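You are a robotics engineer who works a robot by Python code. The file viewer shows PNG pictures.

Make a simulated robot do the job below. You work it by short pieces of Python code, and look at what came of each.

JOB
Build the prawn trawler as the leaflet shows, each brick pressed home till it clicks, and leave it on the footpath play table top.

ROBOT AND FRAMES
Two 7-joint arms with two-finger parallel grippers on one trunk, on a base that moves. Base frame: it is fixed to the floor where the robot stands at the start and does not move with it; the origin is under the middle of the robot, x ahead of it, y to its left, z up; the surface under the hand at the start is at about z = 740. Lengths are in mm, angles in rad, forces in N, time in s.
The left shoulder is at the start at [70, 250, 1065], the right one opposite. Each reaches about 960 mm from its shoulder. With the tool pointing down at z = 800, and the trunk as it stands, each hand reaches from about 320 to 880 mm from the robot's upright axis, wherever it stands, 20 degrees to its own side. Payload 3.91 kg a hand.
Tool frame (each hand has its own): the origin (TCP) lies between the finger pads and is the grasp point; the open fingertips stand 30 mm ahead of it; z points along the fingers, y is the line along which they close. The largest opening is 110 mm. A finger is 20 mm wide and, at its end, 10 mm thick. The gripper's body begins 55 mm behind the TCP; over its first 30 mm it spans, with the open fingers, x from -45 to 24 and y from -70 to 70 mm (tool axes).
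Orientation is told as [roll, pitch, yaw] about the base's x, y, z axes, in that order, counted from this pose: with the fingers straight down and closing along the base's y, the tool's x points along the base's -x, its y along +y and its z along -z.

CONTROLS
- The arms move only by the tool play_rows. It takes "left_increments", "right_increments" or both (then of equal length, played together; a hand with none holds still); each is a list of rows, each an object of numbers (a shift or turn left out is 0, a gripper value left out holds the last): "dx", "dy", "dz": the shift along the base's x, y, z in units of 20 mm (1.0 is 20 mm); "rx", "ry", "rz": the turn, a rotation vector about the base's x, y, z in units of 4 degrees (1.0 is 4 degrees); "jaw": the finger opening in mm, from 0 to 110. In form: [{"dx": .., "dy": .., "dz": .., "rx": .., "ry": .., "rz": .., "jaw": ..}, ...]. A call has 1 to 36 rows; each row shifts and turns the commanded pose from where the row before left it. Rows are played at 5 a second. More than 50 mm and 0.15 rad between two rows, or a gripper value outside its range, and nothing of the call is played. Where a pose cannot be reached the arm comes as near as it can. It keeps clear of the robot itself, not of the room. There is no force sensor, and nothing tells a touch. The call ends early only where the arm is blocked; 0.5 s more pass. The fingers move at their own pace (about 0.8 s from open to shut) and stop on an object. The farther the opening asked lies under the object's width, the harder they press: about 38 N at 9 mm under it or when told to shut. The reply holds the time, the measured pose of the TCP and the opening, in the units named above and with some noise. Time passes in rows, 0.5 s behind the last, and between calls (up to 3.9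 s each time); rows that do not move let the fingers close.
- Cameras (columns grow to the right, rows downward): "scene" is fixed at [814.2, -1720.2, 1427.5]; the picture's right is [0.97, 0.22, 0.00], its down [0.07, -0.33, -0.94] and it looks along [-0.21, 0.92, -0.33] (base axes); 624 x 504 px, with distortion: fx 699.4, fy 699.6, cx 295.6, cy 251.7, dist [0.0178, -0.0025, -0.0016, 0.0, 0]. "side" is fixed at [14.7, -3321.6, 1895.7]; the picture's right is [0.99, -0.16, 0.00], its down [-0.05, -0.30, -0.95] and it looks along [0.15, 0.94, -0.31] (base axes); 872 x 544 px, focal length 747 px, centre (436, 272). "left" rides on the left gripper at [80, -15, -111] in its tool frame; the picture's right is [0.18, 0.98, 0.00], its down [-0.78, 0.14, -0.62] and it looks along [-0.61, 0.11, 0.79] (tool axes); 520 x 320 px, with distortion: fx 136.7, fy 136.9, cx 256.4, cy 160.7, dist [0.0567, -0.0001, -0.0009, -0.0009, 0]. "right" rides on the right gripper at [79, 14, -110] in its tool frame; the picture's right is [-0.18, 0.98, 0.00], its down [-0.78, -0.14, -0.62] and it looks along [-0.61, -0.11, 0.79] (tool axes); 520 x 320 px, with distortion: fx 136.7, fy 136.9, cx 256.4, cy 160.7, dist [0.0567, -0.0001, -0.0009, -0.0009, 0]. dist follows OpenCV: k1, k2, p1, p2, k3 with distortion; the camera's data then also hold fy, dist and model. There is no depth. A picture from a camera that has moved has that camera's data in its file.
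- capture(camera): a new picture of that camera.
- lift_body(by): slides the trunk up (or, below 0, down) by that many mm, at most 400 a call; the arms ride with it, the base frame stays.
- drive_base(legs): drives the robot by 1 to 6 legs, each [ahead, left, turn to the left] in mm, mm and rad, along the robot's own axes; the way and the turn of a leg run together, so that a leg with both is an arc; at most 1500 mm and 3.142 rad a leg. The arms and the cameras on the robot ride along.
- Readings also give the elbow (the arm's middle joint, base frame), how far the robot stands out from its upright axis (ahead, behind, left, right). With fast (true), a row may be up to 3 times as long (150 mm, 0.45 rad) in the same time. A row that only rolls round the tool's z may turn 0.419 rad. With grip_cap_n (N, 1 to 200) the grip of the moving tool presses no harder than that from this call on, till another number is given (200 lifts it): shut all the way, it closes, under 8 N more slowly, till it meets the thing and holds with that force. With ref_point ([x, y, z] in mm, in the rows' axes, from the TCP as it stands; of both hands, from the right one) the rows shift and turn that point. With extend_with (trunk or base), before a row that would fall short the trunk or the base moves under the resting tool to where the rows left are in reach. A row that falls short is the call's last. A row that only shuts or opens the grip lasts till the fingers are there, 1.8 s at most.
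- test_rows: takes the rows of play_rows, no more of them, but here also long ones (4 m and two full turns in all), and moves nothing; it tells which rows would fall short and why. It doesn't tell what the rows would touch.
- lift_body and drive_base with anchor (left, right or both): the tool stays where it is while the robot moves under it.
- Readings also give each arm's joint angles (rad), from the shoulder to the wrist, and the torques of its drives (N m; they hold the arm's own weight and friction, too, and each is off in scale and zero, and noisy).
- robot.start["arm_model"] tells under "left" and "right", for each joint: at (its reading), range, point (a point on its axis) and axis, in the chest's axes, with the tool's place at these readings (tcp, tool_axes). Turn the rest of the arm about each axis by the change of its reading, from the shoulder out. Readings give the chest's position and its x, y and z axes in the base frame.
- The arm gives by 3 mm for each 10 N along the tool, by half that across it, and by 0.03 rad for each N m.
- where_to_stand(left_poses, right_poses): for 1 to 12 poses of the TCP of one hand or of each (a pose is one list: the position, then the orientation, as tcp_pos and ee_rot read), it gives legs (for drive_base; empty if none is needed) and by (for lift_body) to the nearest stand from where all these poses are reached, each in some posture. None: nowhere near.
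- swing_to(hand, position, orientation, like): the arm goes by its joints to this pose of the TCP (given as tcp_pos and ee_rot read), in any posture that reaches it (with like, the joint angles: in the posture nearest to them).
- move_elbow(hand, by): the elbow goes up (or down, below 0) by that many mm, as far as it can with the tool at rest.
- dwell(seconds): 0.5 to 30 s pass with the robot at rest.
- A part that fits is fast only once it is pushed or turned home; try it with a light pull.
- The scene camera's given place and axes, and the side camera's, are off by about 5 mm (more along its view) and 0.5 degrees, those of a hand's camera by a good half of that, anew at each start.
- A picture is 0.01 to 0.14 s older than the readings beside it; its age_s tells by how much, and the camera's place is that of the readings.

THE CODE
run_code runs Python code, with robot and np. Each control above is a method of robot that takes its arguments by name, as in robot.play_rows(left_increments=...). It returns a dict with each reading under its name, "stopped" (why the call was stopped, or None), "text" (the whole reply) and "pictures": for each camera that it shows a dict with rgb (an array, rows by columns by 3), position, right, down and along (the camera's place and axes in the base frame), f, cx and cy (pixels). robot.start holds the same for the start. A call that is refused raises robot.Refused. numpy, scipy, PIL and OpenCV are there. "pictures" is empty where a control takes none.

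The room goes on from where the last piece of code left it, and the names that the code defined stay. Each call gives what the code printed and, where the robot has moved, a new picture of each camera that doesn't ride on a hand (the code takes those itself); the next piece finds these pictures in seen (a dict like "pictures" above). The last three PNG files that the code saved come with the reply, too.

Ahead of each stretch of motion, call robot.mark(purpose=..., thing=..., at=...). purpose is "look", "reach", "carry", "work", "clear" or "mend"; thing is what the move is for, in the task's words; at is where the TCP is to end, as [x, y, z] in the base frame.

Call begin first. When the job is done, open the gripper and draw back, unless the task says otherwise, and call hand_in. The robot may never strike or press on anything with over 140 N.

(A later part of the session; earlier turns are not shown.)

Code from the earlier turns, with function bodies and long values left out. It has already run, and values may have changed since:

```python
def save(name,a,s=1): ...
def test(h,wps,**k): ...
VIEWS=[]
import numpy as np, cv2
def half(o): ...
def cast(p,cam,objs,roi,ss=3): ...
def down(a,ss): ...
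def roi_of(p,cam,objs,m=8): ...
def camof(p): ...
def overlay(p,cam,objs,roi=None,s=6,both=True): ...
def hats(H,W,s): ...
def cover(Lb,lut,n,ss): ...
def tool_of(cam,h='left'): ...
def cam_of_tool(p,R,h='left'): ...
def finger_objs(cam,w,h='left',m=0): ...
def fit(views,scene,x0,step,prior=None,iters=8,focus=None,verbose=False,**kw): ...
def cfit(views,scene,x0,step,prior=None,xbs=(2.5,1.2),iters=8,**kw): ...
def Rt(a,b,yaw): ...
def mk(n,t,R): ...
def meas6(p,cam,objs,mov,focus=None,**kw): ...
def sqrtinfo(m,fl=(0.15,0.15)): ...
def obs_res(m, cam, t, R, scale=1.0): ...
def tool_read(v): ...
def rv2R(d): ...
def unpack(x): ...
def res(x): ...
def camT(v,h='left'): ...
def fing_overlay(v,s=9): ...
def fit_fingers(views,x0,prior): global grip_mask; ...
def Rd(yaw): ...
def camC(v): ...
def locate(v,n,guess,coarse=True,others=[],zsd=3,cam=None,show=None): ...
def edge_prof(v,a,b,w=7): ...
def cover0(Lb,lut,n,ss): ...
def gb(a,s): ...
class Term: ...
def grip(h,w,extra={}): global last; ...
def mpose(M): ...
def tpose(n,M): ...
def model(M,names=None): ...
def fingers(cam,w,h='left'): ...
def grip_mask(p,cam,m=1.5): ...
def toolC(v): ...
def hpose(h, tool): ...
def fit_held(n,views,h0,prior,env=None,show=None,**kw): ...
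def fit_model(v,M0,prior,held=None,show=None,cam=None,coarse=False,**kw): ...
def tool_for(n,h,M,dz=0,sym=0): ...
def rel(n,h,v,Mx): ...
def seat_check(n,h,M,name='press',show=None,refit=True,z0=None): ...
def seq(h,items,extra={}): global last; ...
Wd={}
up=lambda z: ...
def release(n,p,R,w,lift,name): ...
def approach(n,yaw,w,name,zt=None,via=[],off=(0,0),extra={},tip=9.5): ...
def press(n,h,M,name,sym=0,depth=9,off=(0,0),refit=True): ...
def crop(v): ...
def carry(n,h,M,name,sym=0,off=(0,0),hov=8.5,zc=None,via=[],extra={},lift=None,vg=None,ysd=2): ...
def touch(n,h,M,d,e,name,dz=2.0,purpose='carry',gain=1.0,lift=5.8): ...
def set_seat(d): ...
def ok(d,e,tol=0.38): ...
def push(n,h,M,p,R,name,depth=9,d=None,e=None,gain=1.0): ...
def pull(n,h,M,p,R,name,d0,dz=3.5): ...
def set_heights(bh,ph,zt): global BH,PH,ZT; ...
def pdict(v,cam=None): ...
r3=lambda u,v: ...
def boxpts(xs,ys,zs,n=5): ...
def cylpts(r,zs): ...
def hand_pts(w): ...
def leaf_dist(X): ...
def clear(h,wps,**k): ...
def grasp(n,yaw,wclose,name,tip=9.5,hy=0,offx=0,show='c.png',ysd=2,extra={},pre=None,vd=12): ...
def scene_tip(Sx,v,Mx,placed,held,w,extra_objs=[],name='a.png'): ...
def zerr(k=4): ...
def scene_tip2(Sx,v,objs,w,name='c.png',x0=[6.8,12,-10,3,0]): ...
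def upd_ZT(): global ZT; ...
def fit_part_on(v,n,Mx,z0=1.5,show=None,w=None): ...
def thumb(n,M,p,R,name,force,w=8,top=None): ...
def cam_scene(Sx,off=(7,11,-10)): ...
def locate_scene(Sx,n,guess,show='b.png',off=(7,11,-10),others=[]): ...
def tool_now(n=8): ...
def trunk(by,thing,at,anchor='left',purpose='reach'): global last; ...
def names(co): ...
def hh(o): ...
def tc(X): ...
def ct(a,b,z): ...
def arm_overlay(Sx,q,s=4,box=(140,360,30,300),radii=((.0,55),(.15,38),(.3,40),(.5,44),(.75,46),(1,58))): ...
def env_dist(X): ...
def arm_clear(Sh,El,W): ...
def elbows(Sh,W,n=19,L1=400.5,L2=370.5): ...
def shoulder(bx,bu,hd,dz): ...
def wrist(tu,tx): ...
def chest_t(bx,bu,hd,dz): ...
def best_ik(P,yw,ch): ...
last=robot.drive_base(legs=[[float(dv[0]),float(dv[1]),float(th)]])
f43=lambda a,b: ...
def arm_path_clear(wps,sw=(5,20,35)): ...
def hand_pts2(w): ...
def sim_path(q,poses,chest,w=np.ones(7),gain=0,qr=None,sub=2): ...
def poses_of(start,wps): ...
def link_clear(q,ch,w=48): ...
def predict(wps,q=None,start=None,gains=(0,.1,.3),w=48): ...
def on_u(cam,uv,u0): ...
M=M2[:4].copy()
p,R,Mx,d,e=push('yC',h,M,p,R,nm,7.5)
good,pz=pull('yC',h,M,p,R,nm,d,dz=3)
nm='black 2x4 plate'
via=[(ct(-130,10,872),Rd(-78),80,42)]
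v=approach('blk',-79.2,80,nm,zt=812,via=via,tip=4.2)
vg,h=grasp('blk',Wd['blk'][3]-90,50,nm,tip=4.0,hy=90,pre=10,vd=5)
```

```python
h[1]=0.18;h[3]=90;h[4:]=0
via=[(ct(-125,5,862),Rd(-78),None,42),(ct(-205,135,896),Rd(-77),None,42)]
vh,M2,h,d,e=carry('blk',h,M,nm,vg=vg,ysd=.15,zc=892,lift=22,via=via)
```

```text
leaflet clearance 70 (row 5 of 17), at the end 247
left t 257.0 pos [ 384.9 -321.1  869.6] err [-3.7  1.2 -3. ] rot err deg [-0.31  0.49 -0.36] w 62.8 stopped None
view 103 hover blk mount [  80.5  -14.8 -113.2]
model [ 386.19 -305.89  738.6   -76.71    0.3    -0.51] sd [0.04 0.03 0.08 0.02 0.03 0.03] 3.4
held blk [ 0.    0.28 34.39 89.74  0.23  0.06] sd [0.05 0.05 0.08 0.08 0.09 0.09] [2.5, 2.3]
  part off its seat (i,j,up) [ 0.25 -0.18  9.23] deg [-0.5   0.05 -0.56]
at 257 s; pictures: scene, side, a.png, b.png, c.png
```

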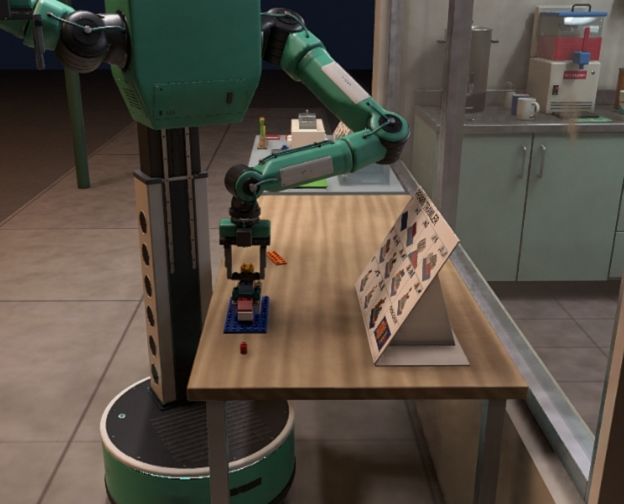

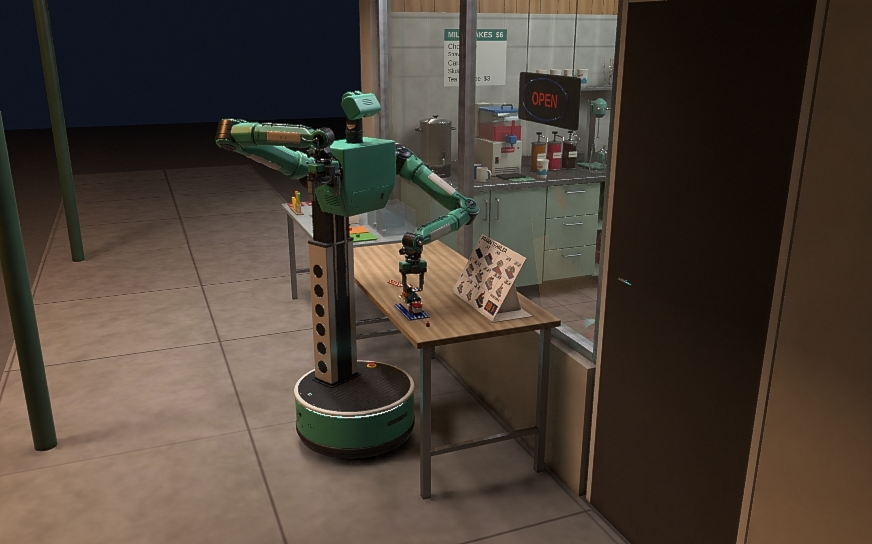

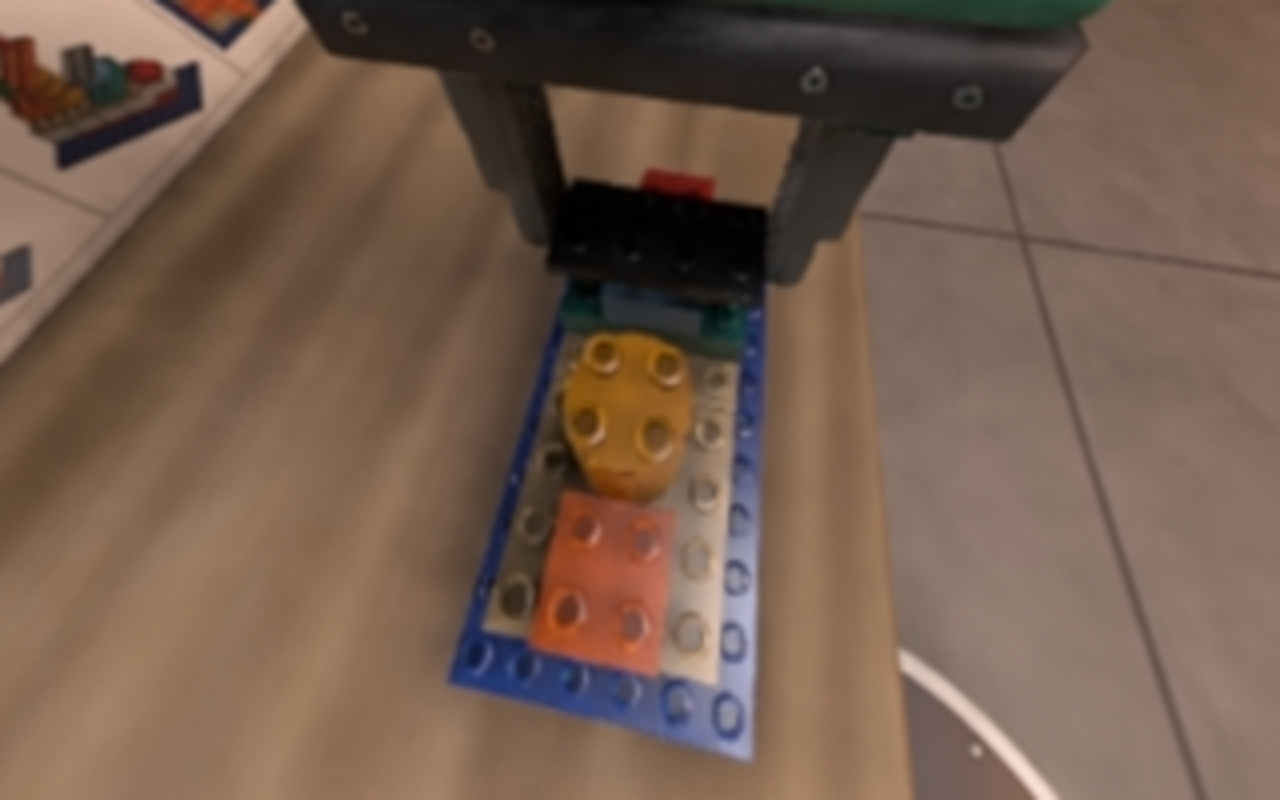

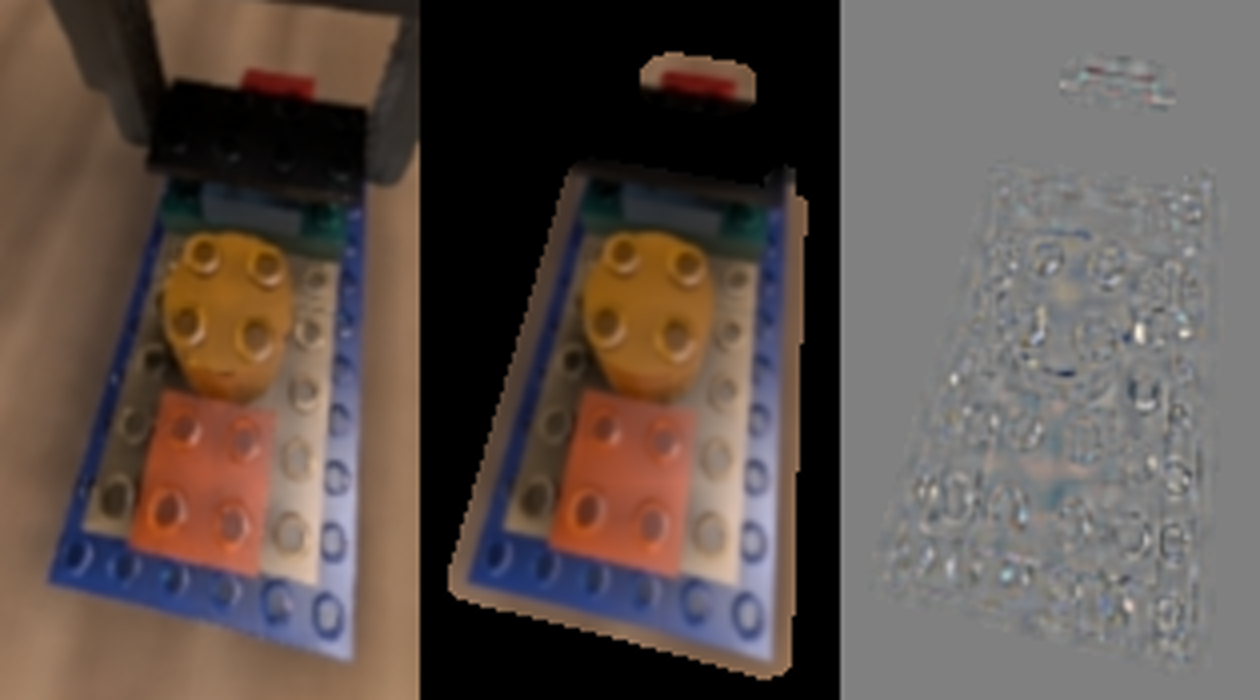

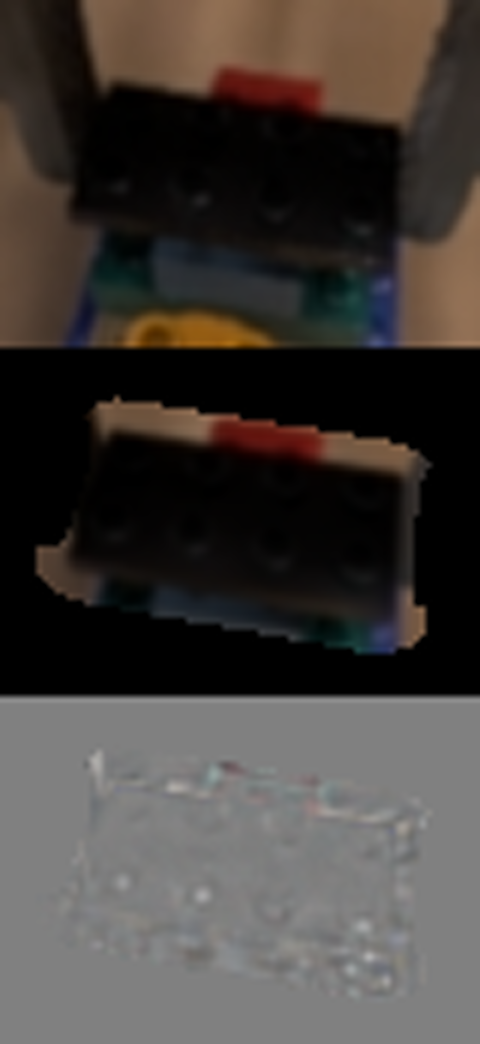

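```python
h[:]=[0.2,0.2,34.0,89.85,0,0]; d,e=rel('blk',h,vh,M2)
M=M2[:4].copy(); set_seat(d); d[1]-=0.1
p,R,Mx,d,e=touch('blk',h,M,d,e,nm,dz=1.3,lift=6)
print(ok(d,e,0.4))
```

```text
part off its seat (i,j,up) [ 0.05 -0.25  9.61] deg [-0.56 -0.18 -0.45]
seat z 862.94
left t 258.3 pos [ 384.8 -321.2  862.9] err [-4.   1.  -1.3] rot err deg [-0.08  0.02 -0.35] w 62.8 stopped None
view 104 touch blk mount [  79.5  -14.  -111.9]
model [ 385.39 -305.78  737.36  -76.79    0.15   -0.06] sd [0.04 0.03 0.07 0.02 0.02 0.03] 3.4
  part off its seat (i,j,up) [ 0.35 -0.07  2.52] deg [-0.09 -0.13  0.08]
False
at 258 s; pictures: scene, side, a.png
```

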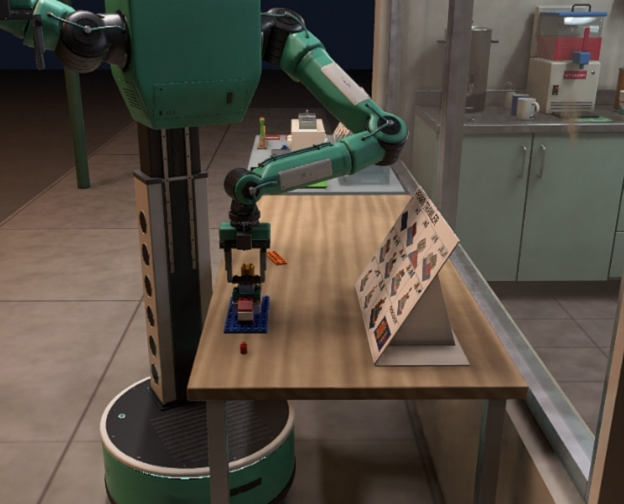

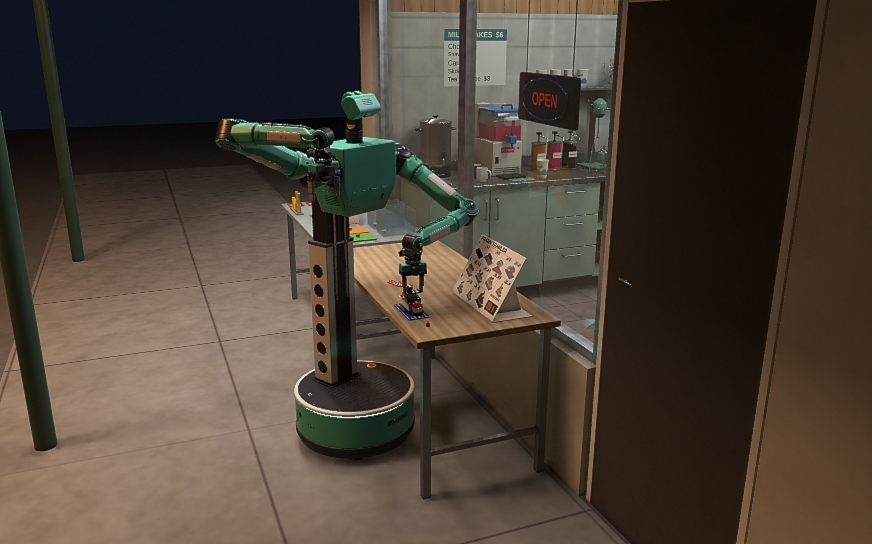

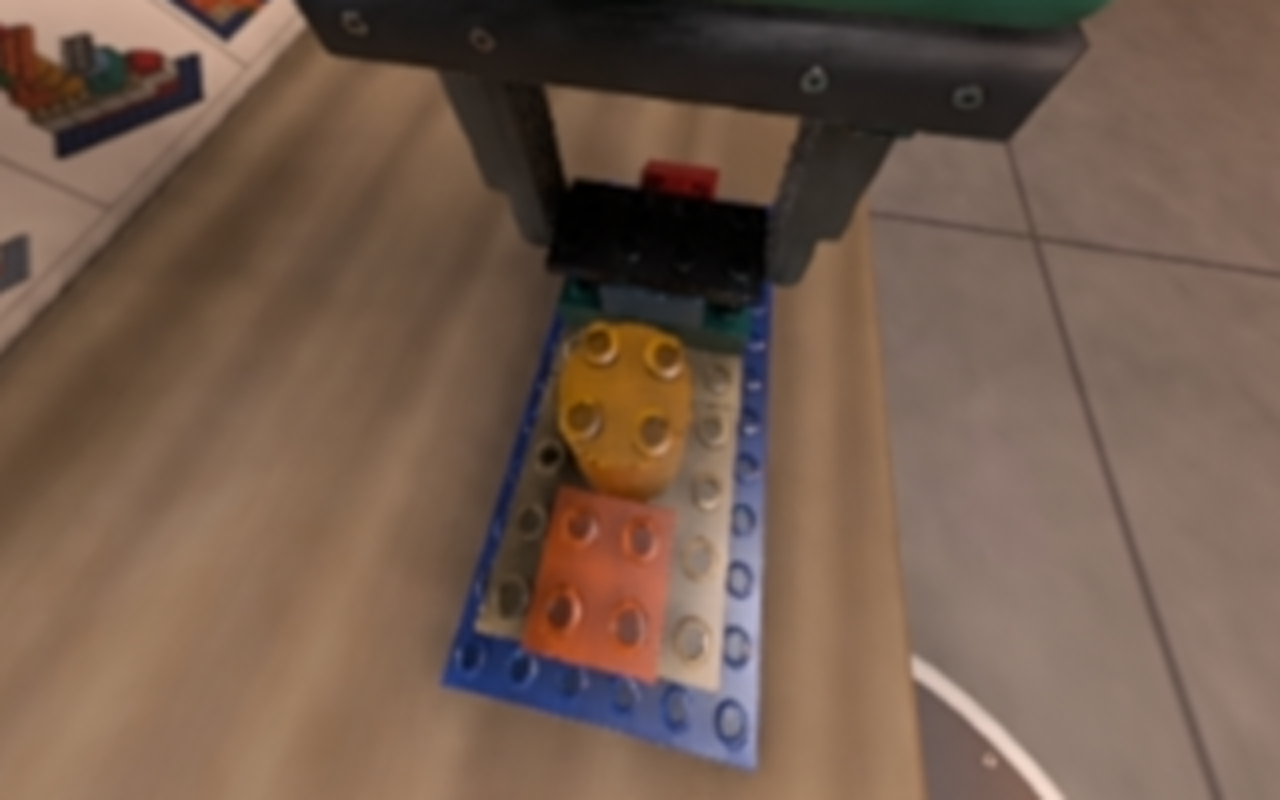

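```python
p,R,Mx,d1,e=push('blk',h,M,p,R,nm,7.3)
h2=fit_held('blk',[VIEWS[-1]],h,[3,1,.1,1,.1,.1],env=[model(Mx)])
if d1[2]<d[2]-2.6:
    d=d1; good,pz=pull('blk',h,M,p,R,nm,d,dz=3)
```

```text
left t 259.4 pos [ 384.6 -320.6  859.9] err [-4.2  1.6  4.3] rot err deg [-0.08  0.02 -0.35] w 62.8 stopped None
view 105 press blk mount [  78.8  -14.  -112.3]
model [ 385.48 -305.67  731.88  -76.75    0.17   -0.06] sd [0.04 0.02 0.07 0.02 0.02 0.03] 3.0
  part off its seat (i,j,up) [ 0.42 -0.2  -0.6 ] deg [-0.1  -0.15  0.04]
  force about 22 N [15.98, -1.22, 7.86, 1.81, -0.07, 0.33, 0.22]
held blk [ 0.14  0.38 34.15 89.63  0.04 -0.02] sd [0.07 0.07 0.08 0.12 0.1  0.1 ] [1.9]
left t 260.2 pos [ 385.7 -320.1  862.4] err [-3.1  2.1 -2.9] rot err deg [-0.19 -0.01 -0.23] w 62.8 stopped None
view 106 pull blk mount [  79.9  -14.3 -110.4]
model [ 385.48 -305.65  741.47  -76.74    0.2    -0.11] sd [0.04 0.03 0.07 0.02 0.02 0.03] 3.1
  part off its seat (i,j,up) [ 0.4  -0.11 -0.48] deg [-0.15 -0.17  0.03]
  model lifted by 2.9 HOLDS
at 260 s; pictures: scene, side, a.png, b.png
```

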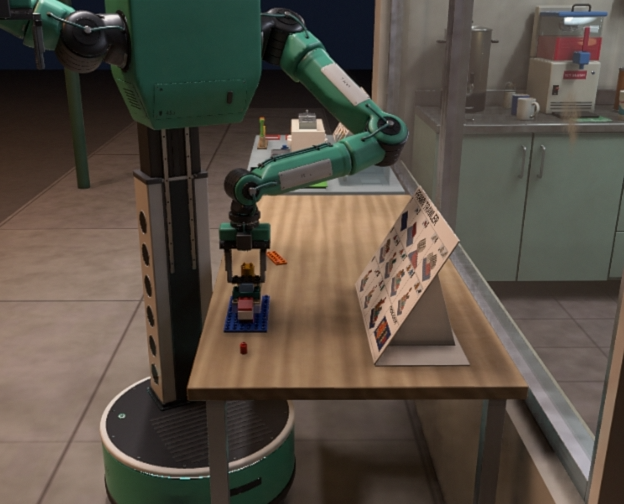

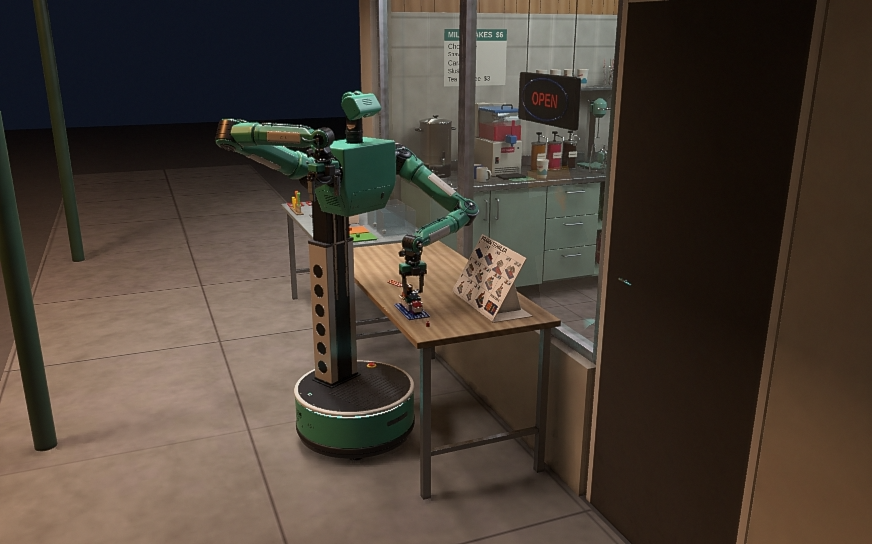

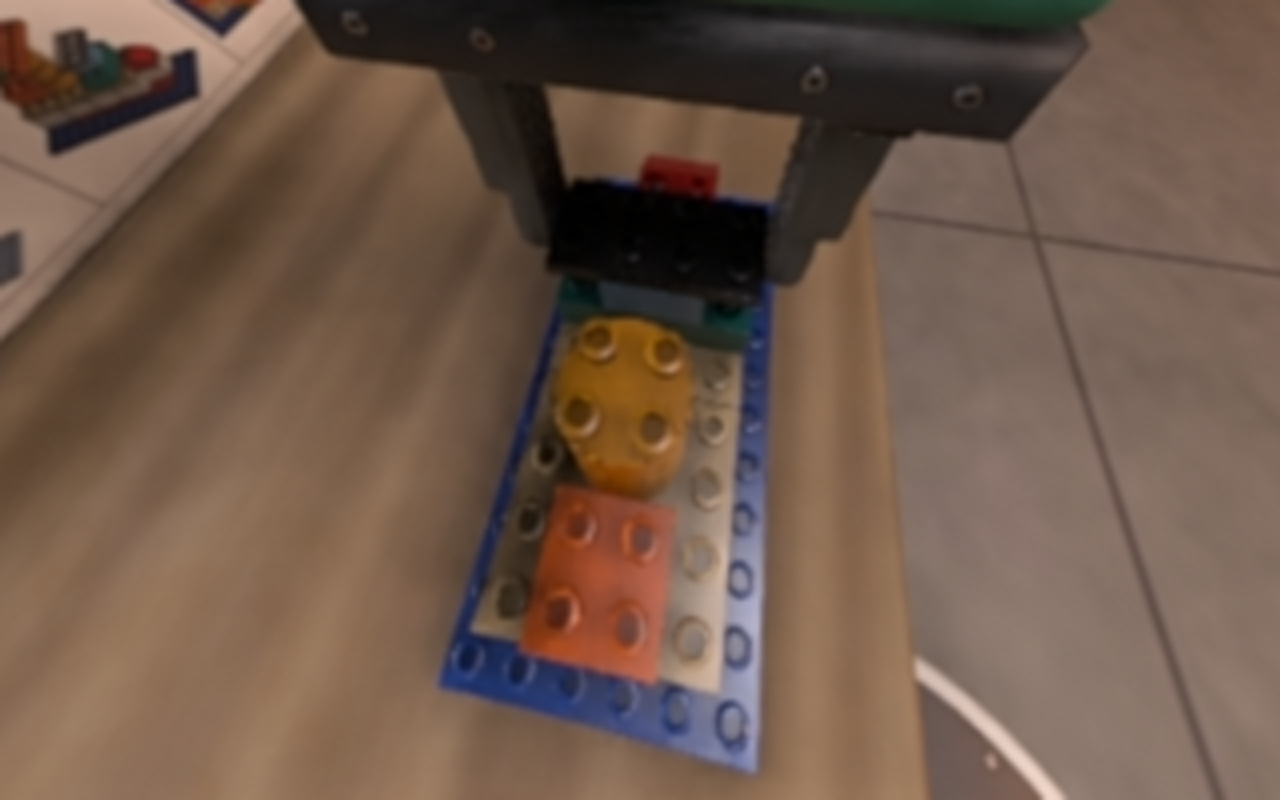

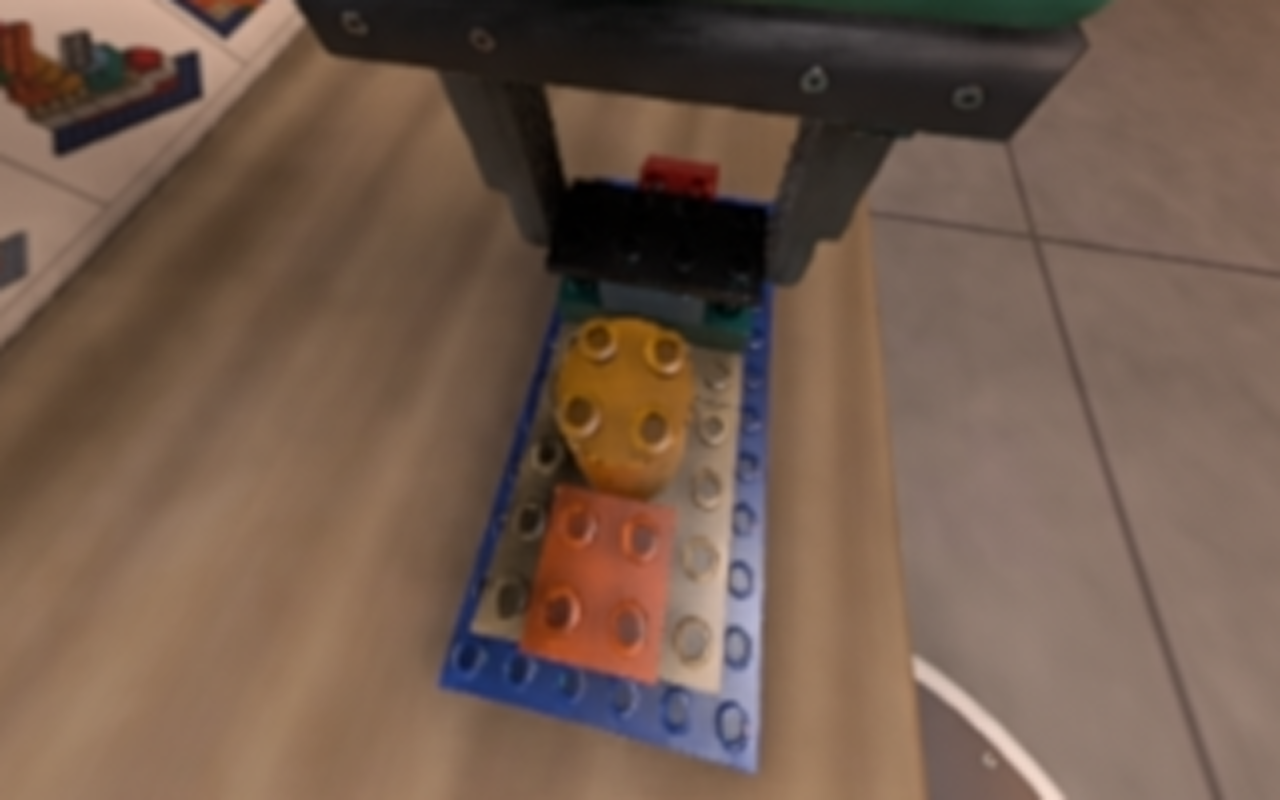

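```python
release('blk',pz,R,78,38,nm)
nm='orange 2x6 plate'
Wd['op']=np.array([355.8,71.8,739,-56.])
for yw in (-146,34):
    wps=[(np.array([385,-230,895.]),Rd(-76+(yw+76)*.25),110,42),(np.array([358,42,812.]),Rd(yw),110,42),(np.array([355.8,71.8,793.]),Rd(yw),110,25),(np.array([355.8,71.8,773.]),Rd(yw),110,15),(np.array([355.8,71.8,795.]),Rd(yw),110,25),(np.array([375,-200,905.]),Rd(-76+(yw+76)*.15),110,42),(np.array([378,-275,905.]),Rd(-76),110,42)]
    predict(wps,w=110,gains=(.1,)); test('left',wps)
```

```text
left t 262.0 pos [ 385.5 -320.4  897.9] err [-3.3  1.8 -2.4] rot err deg [-0.08  0.02 -0.23] w 77.9 stopped None
gain 0.1 min hand/fore/elbow/upper [188. 122.  77.  82.] rows [16  5 22 22] of 24 end [235. 163.  78.  83.] elbow [  77.   12. 1145.] q [ 1.04  0.37 -1.78  2.03  0.95 -1.46  1.26] margin -0.06
24 rows: every row is in reach
gain 0.1 min hand/fore/elbow/upper [211. 125.  59.  64.] rows [28  5  3  3] of 35 end [235. 160.  78.  83.] elbow [  76.    6. 1136.] q [ 1.01  0.38 -1.75  2.03  0.94 -1.48  1.25] margin -0.06
35 rows: every row is in reach
at 262 s; pictures: scene, side
```

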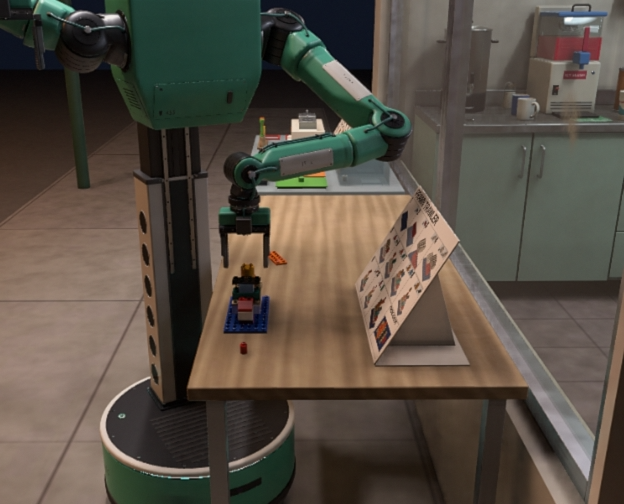

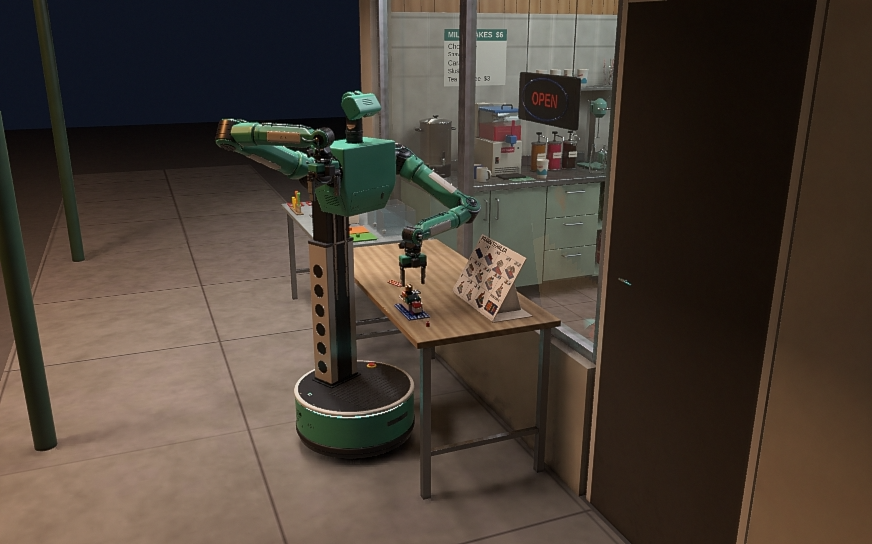

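```python
via=[(np.array([380,-215,895.]),Rd(-92),110,42),(np.array([385,-100,825.]),Rd(-115),110,42)]
predict(via+[(np.array([358,55,802.]),Rd(-146),110,42),(np.array([355.8,71.8,793.]),Rd(-146),110,25)],w=110,gains=(.1,))
v=approach('op',-146,110,nm,zt=802,via=via,tip=4.2)
print(tool_read(v)[0]-v['cmd'][0],last['left_joint angles'],last['chest position'])
```

```text
gain 0.1 min hand/fore/elbow/upper [167. 113.  77.  82.] rows [6 5 3 3] of 12 end [224. 149.  99. 104.] elbow [ 128. -120. 1115.] q [ 0.86  0.65 -2.6   2.28  0.05 -1.25  0.6 ] margin -0.04
leaflet clearance 166 (row 6 of 12), at the end 221
left t 265.5 pos [352.6  72.7 791. ] err [-3.2  0.9 -2.5] rot err deg [ 0.08  0.39 -0.24] w 109.8 stopped None
view 107 pre op mount [  79.2  -13.9 -111.2]
op [354.87  73.65 738.18 -56.02] sd [0.14 0.13 0.28 0.18] rms 4.9
[-3.36410122  0.61339093 -2.85191608] [0.538, 0.902, -2.182, 2.276, 0.035, -1.262, 0.216] [134.6, -24.5, 1341.2]
at 265 s; pictures: scene, side, b.png, a.png
```

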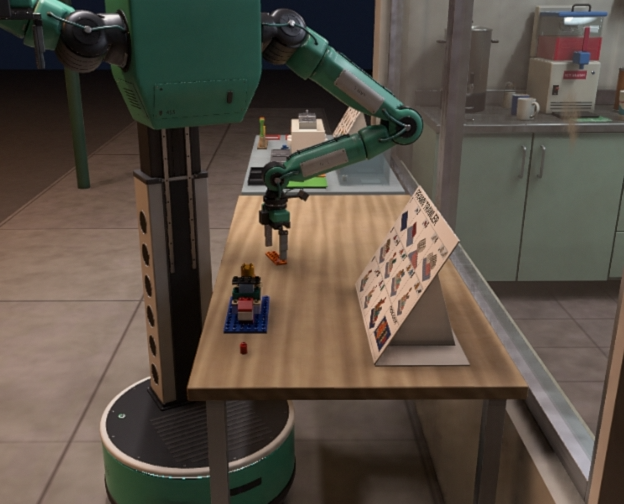

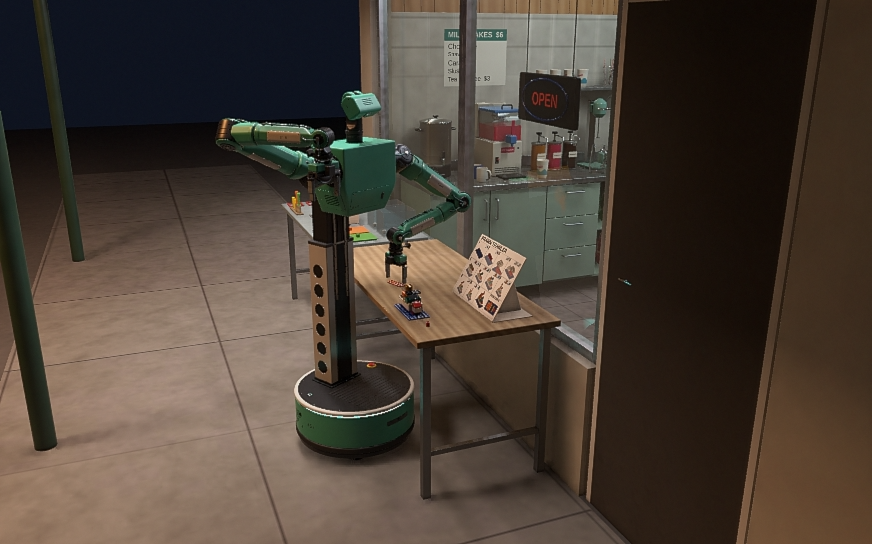

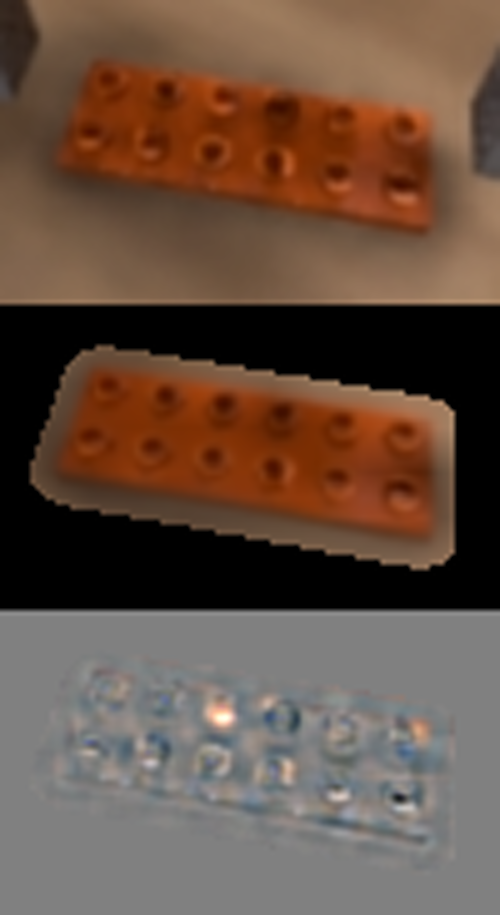

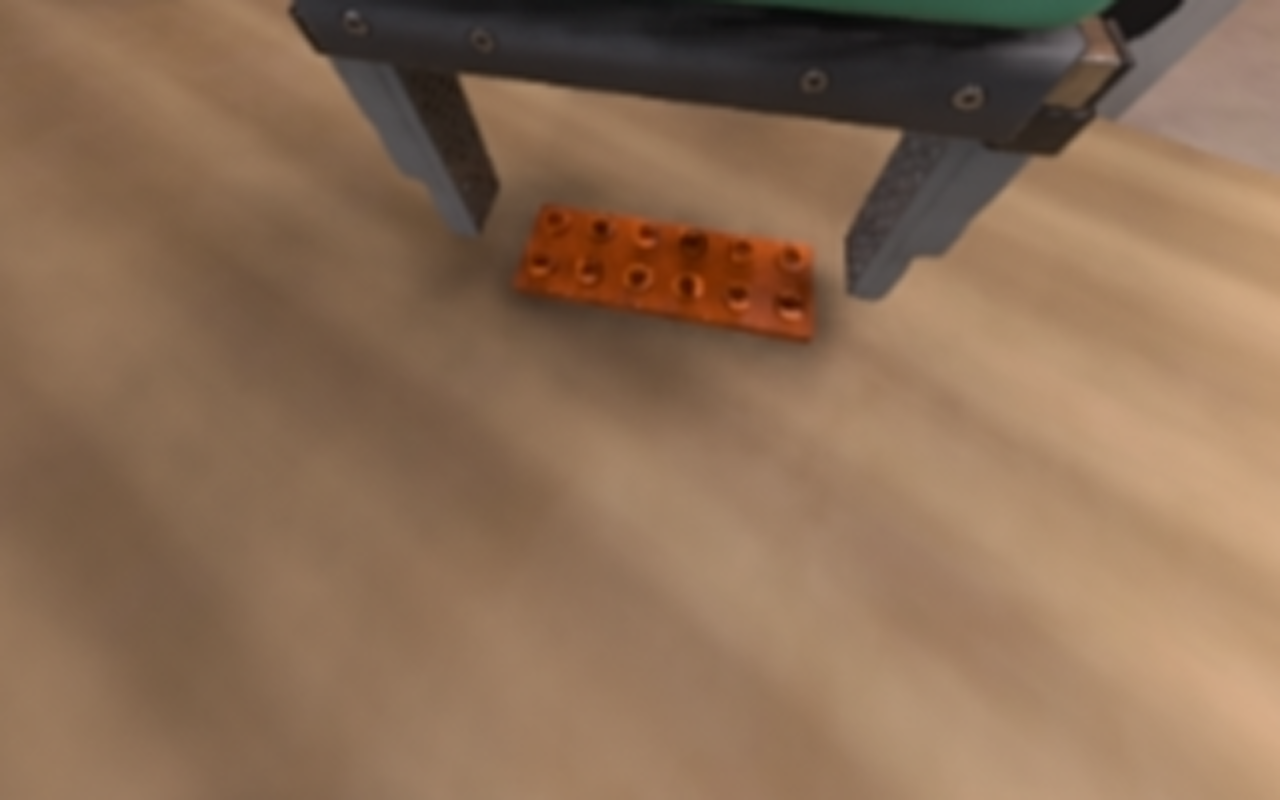

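```python
ZT=738.8
vg,h=grasp('op',Wd['op'][3]-90,82,nm,tip=4.0,hy=90,pre=10,vd=5)
print(tool_read(vg)[0]-vg['cmd'][0]); h2=fit_held('op',[vg],h,[3,1,2,1,.1,.1])
assert 92<last['left_width']<97
h[1]=0.18;h[3]=90;h[4:]=0
via=[(np.array([385,-100,830.]),Rd(-112),None,42),(np.array([376,-205,903.]),Rd(-86),None,42)]
vh,M2,h,d,e=carry('op',h,M,nm,vg=vg,ysd=.15,zc=906,lift=20,via=via)
```

```text
leaflet clearance 221 (row 3 of 4), at the end 221
left t 267.3 pos [351.9  74.  770.8] err [-2.8  0.2 -2. ] rot err deg [ 0.18  0.45 -0.22] w 94.6 stopped None
view 108 grip op mount [  80.3  -15.2 -110.9]
held op [-1.46  0.28 33.96 90.11  0.03 -0.03] sd [0.1  0.1  0.09 0.14 0.1  0.1 ] [3.5]
[-2.98927209  0.80507409 -2.52887856]
held op [-1.56  0.11 33.87 90.15  0.01 -0.01] sd [0.13 0.1  0.2  0.14 0.1  0.1 ] [3.5]
leaflet clearance 176 (row 5 of 14), at the end 241
left t 271.3 pos [ 375.6 -271.4  889.3] err [-2.   1.7 -1.9] rot err deg [-0.15  0.29  0.  ] w 94.6 stopped None
view 109 hover op mount [  79.5  -15.6 -111. ]
model [ 384.36 -306.11  737.94  -77.23    0.12   -0.1 ] sd [0.07 0.06 0.12 0.04 0.06 0.06] 3.5
held op [-1.64  0.35 33.89 89.97  0.01  0.02] sd [0.07 0.07 0.08 0.08 0.09 0.09] [3.6, 3.6]
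  part off its seat (i,j,up) [-0.21  1.34  9.17] deg [-0.1  -0.09  0.45]
at 271 s; pictures: scene, side, a.png, b.png, c.png
```

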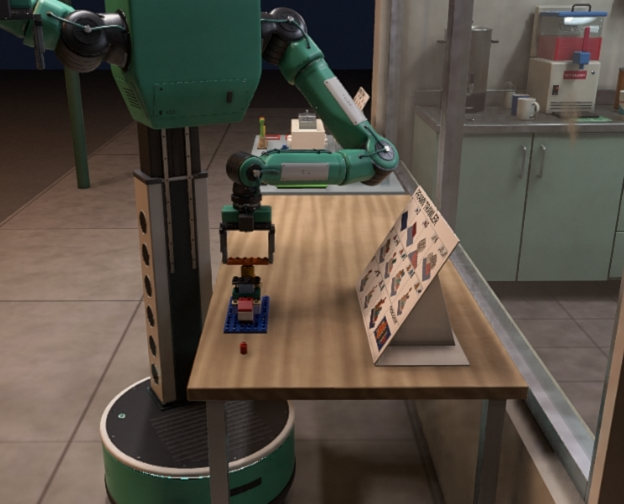

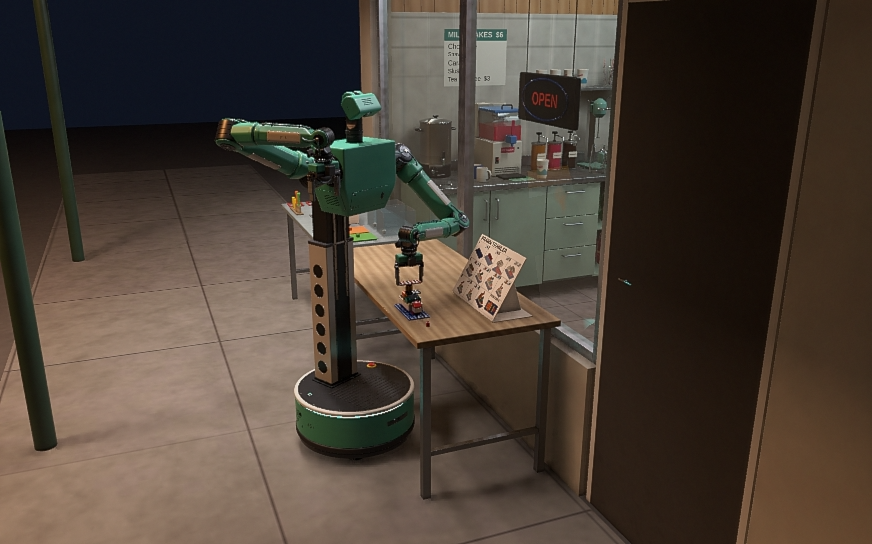

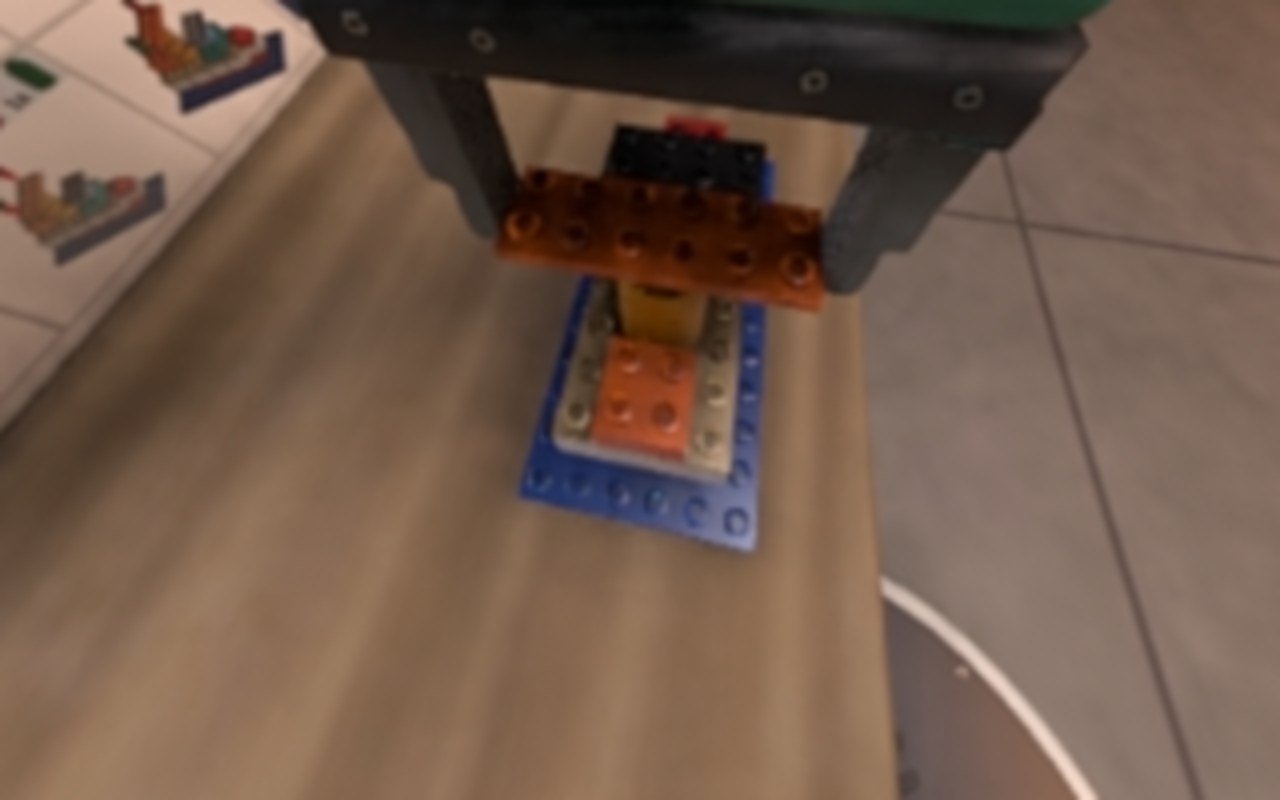

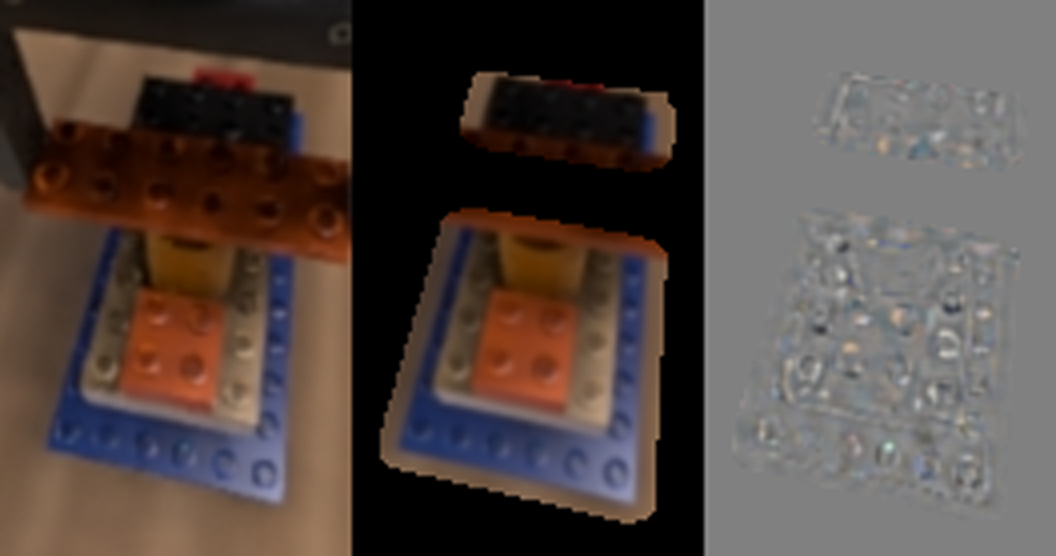

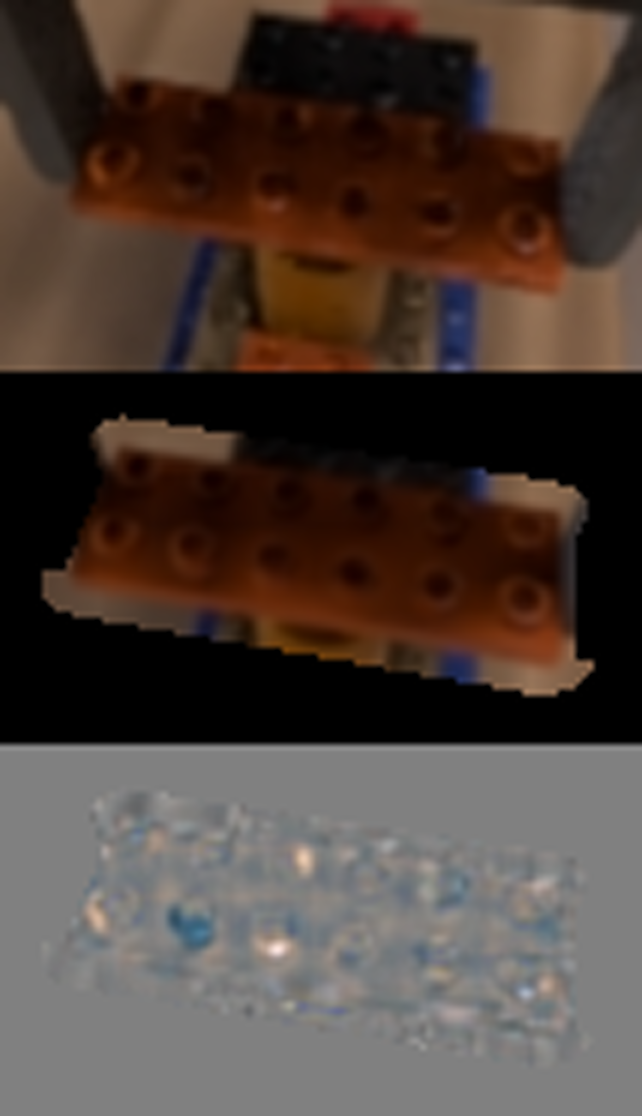

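```python
def now_clear(w=48):
    c=link_clear(last['left_joint angles'],(np.array(last['chest position']),np.array(last['chest axes']).T),w)[0]; print('clear',c.round(),'elbow',tc(np.array(last['left_elbow']))[0],last['left_joint angles']); return c
c=now_clear(96); assert c.min()>25
h[1]=0.22; h[3]=90; d,e=rel('op',h,vh,M2)
M=M2[:4].copy(); set_seat(d); d[1]-=0.1
p,R,Mx,d,e=touch('op',h,M,d,e,nm,dz=1.3,lift=6)
print(ok(d,e,0.4)); c=now_clear(96)
```

```text
clear [235. 149.  65.  70.] elbow [  43.  -66. 1049.] [0.686, 0.389, -1.445, 2.014, 0.728, -1.679, 1.023]
  part off its seat (i,j,up) [-0.21  1.21  9.17] deg [-0.1  -0.09  0.49]
seat z 881.99
left t 272.5 pos [ 373.9 -272.9  883.1] err [-2.6  0.6 -0.2] rot err deg [-0.16  0.11 -0.09] w 94.6 stopped None
view 110 touch op mount [  80.7  -14.9 -110.8]
model [ 384.64 -305.74  737.16  -77.06    0.17   -0.29] sd [0.07 0.06 0.12 0.04 0.06 0.06] 3.2
  part off its seat (i,j,up) [0.23 0.1  2.08] deg [-0.3  -0.1  -0.17]
True
clear [232. 148.  66.  71.] elbow [  41.  -68. 1047.] [0.681, 0.386, -1.452, 1.998, 0.721, -1.669, 1.009]
at 272 s; pictures: scene, side, a.png
```

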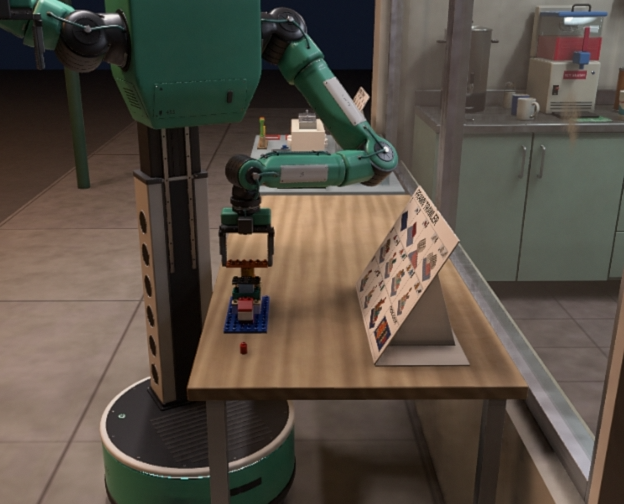

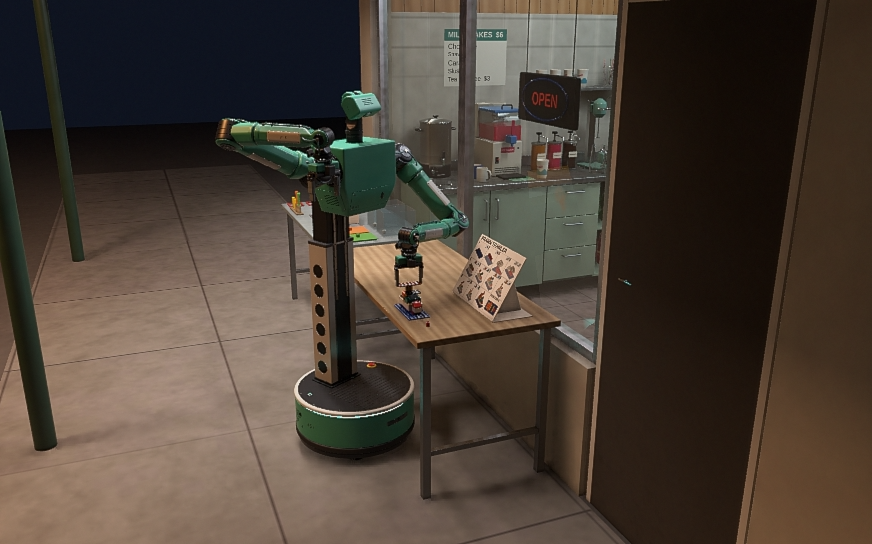

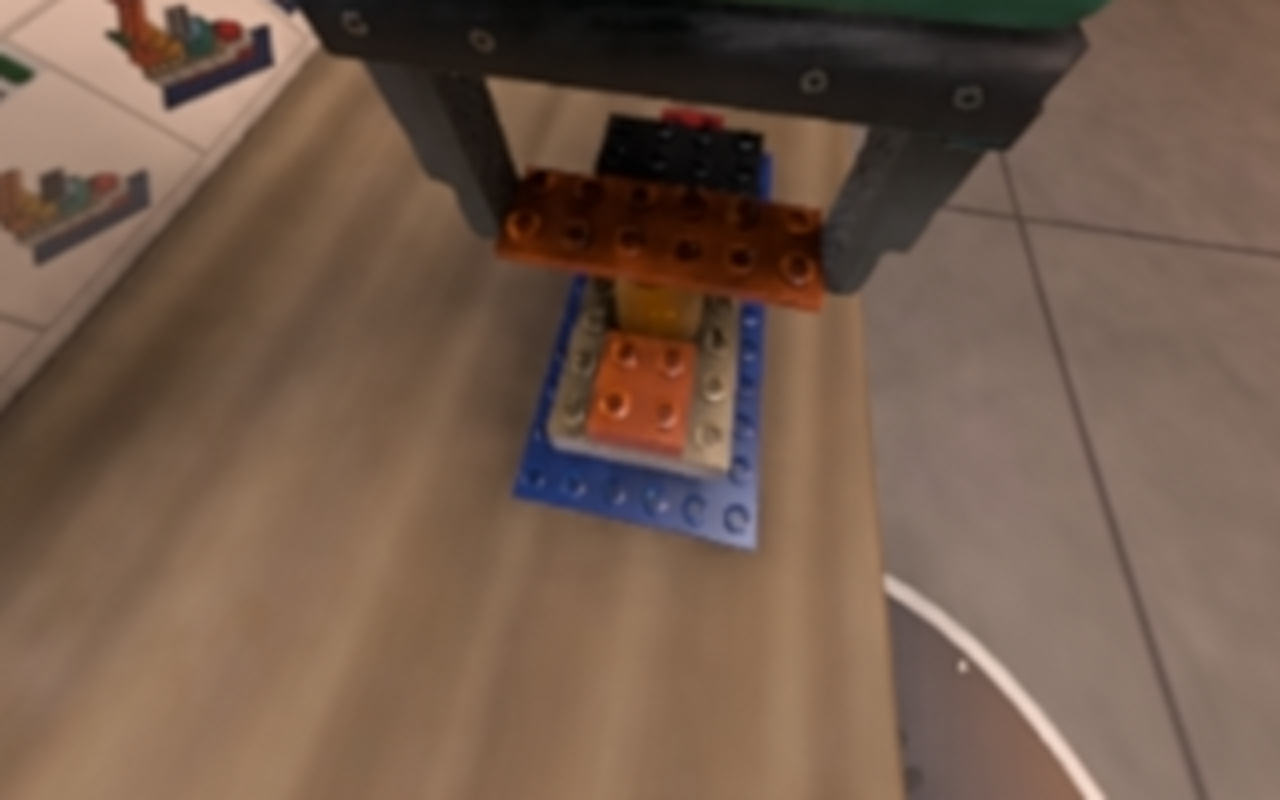

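```python
p,R,Mx,d1,e=push('op',h,M,p,R,nm,7.8)
h2=fit_held('op',[VIEWS[-1]],h,[3,1,.1,1,.1,.1],env=[model(Mx)])
if d1[2]<d[2]-2.6:
    d=d1; good,pz=pull('op',h,M,p,R,nm,d,dz=3)
```

```text
left t 273.6 pos [ 374.  -273.2  878.5] err [-2.5  0.3  4.3] rot err deg [-0.16  0.11 -0.09] w 94.6 stopped None
view 111 press op mount [  79.4  -14.2 -111.9]
model [ 384.67 -305.57  733.3   -76.95   -0.08   -0.35] sd [0.06 0.06 0.11 0.04 0.06 0.05] 3.0
  part off its seat (i,j,up) [ 0.89  0.07 -3.01] deg [-0.31  0.16 -0.27]
  force about 16 N [10.48, 0.9, 5.92, 1.33, 0.09, 0.16, 0.11]
held op [-1.68  0.26 33.97 90.06  0.04  0.03] sd [0.06 0.08 0.08 0.11 0.09 0.09] [3.3]
left t 274.3 pos [ 374.2 -273.2  878.8] err [-2.3  0.3 -3.2] rot err deg [-0.05  0.14 -0.08] w 94.6 stopped None
view 112 pull op mount [  79.5  -14.2 -111.6]
model [ 384.44 -305.74  739.52  -77.14    0.09   -0.25] sd [0.07 0.06 0.11 0.04 0.06 0.05] 3.0
  part off its seat (i,j,up) [ 0.42  0.11 -1.54] deg [-0.24 -0.03 -0.08]
  model lifted by 1.6 LOOSE?
at 274 s; pictures: scene, side, a.png, b.png
```

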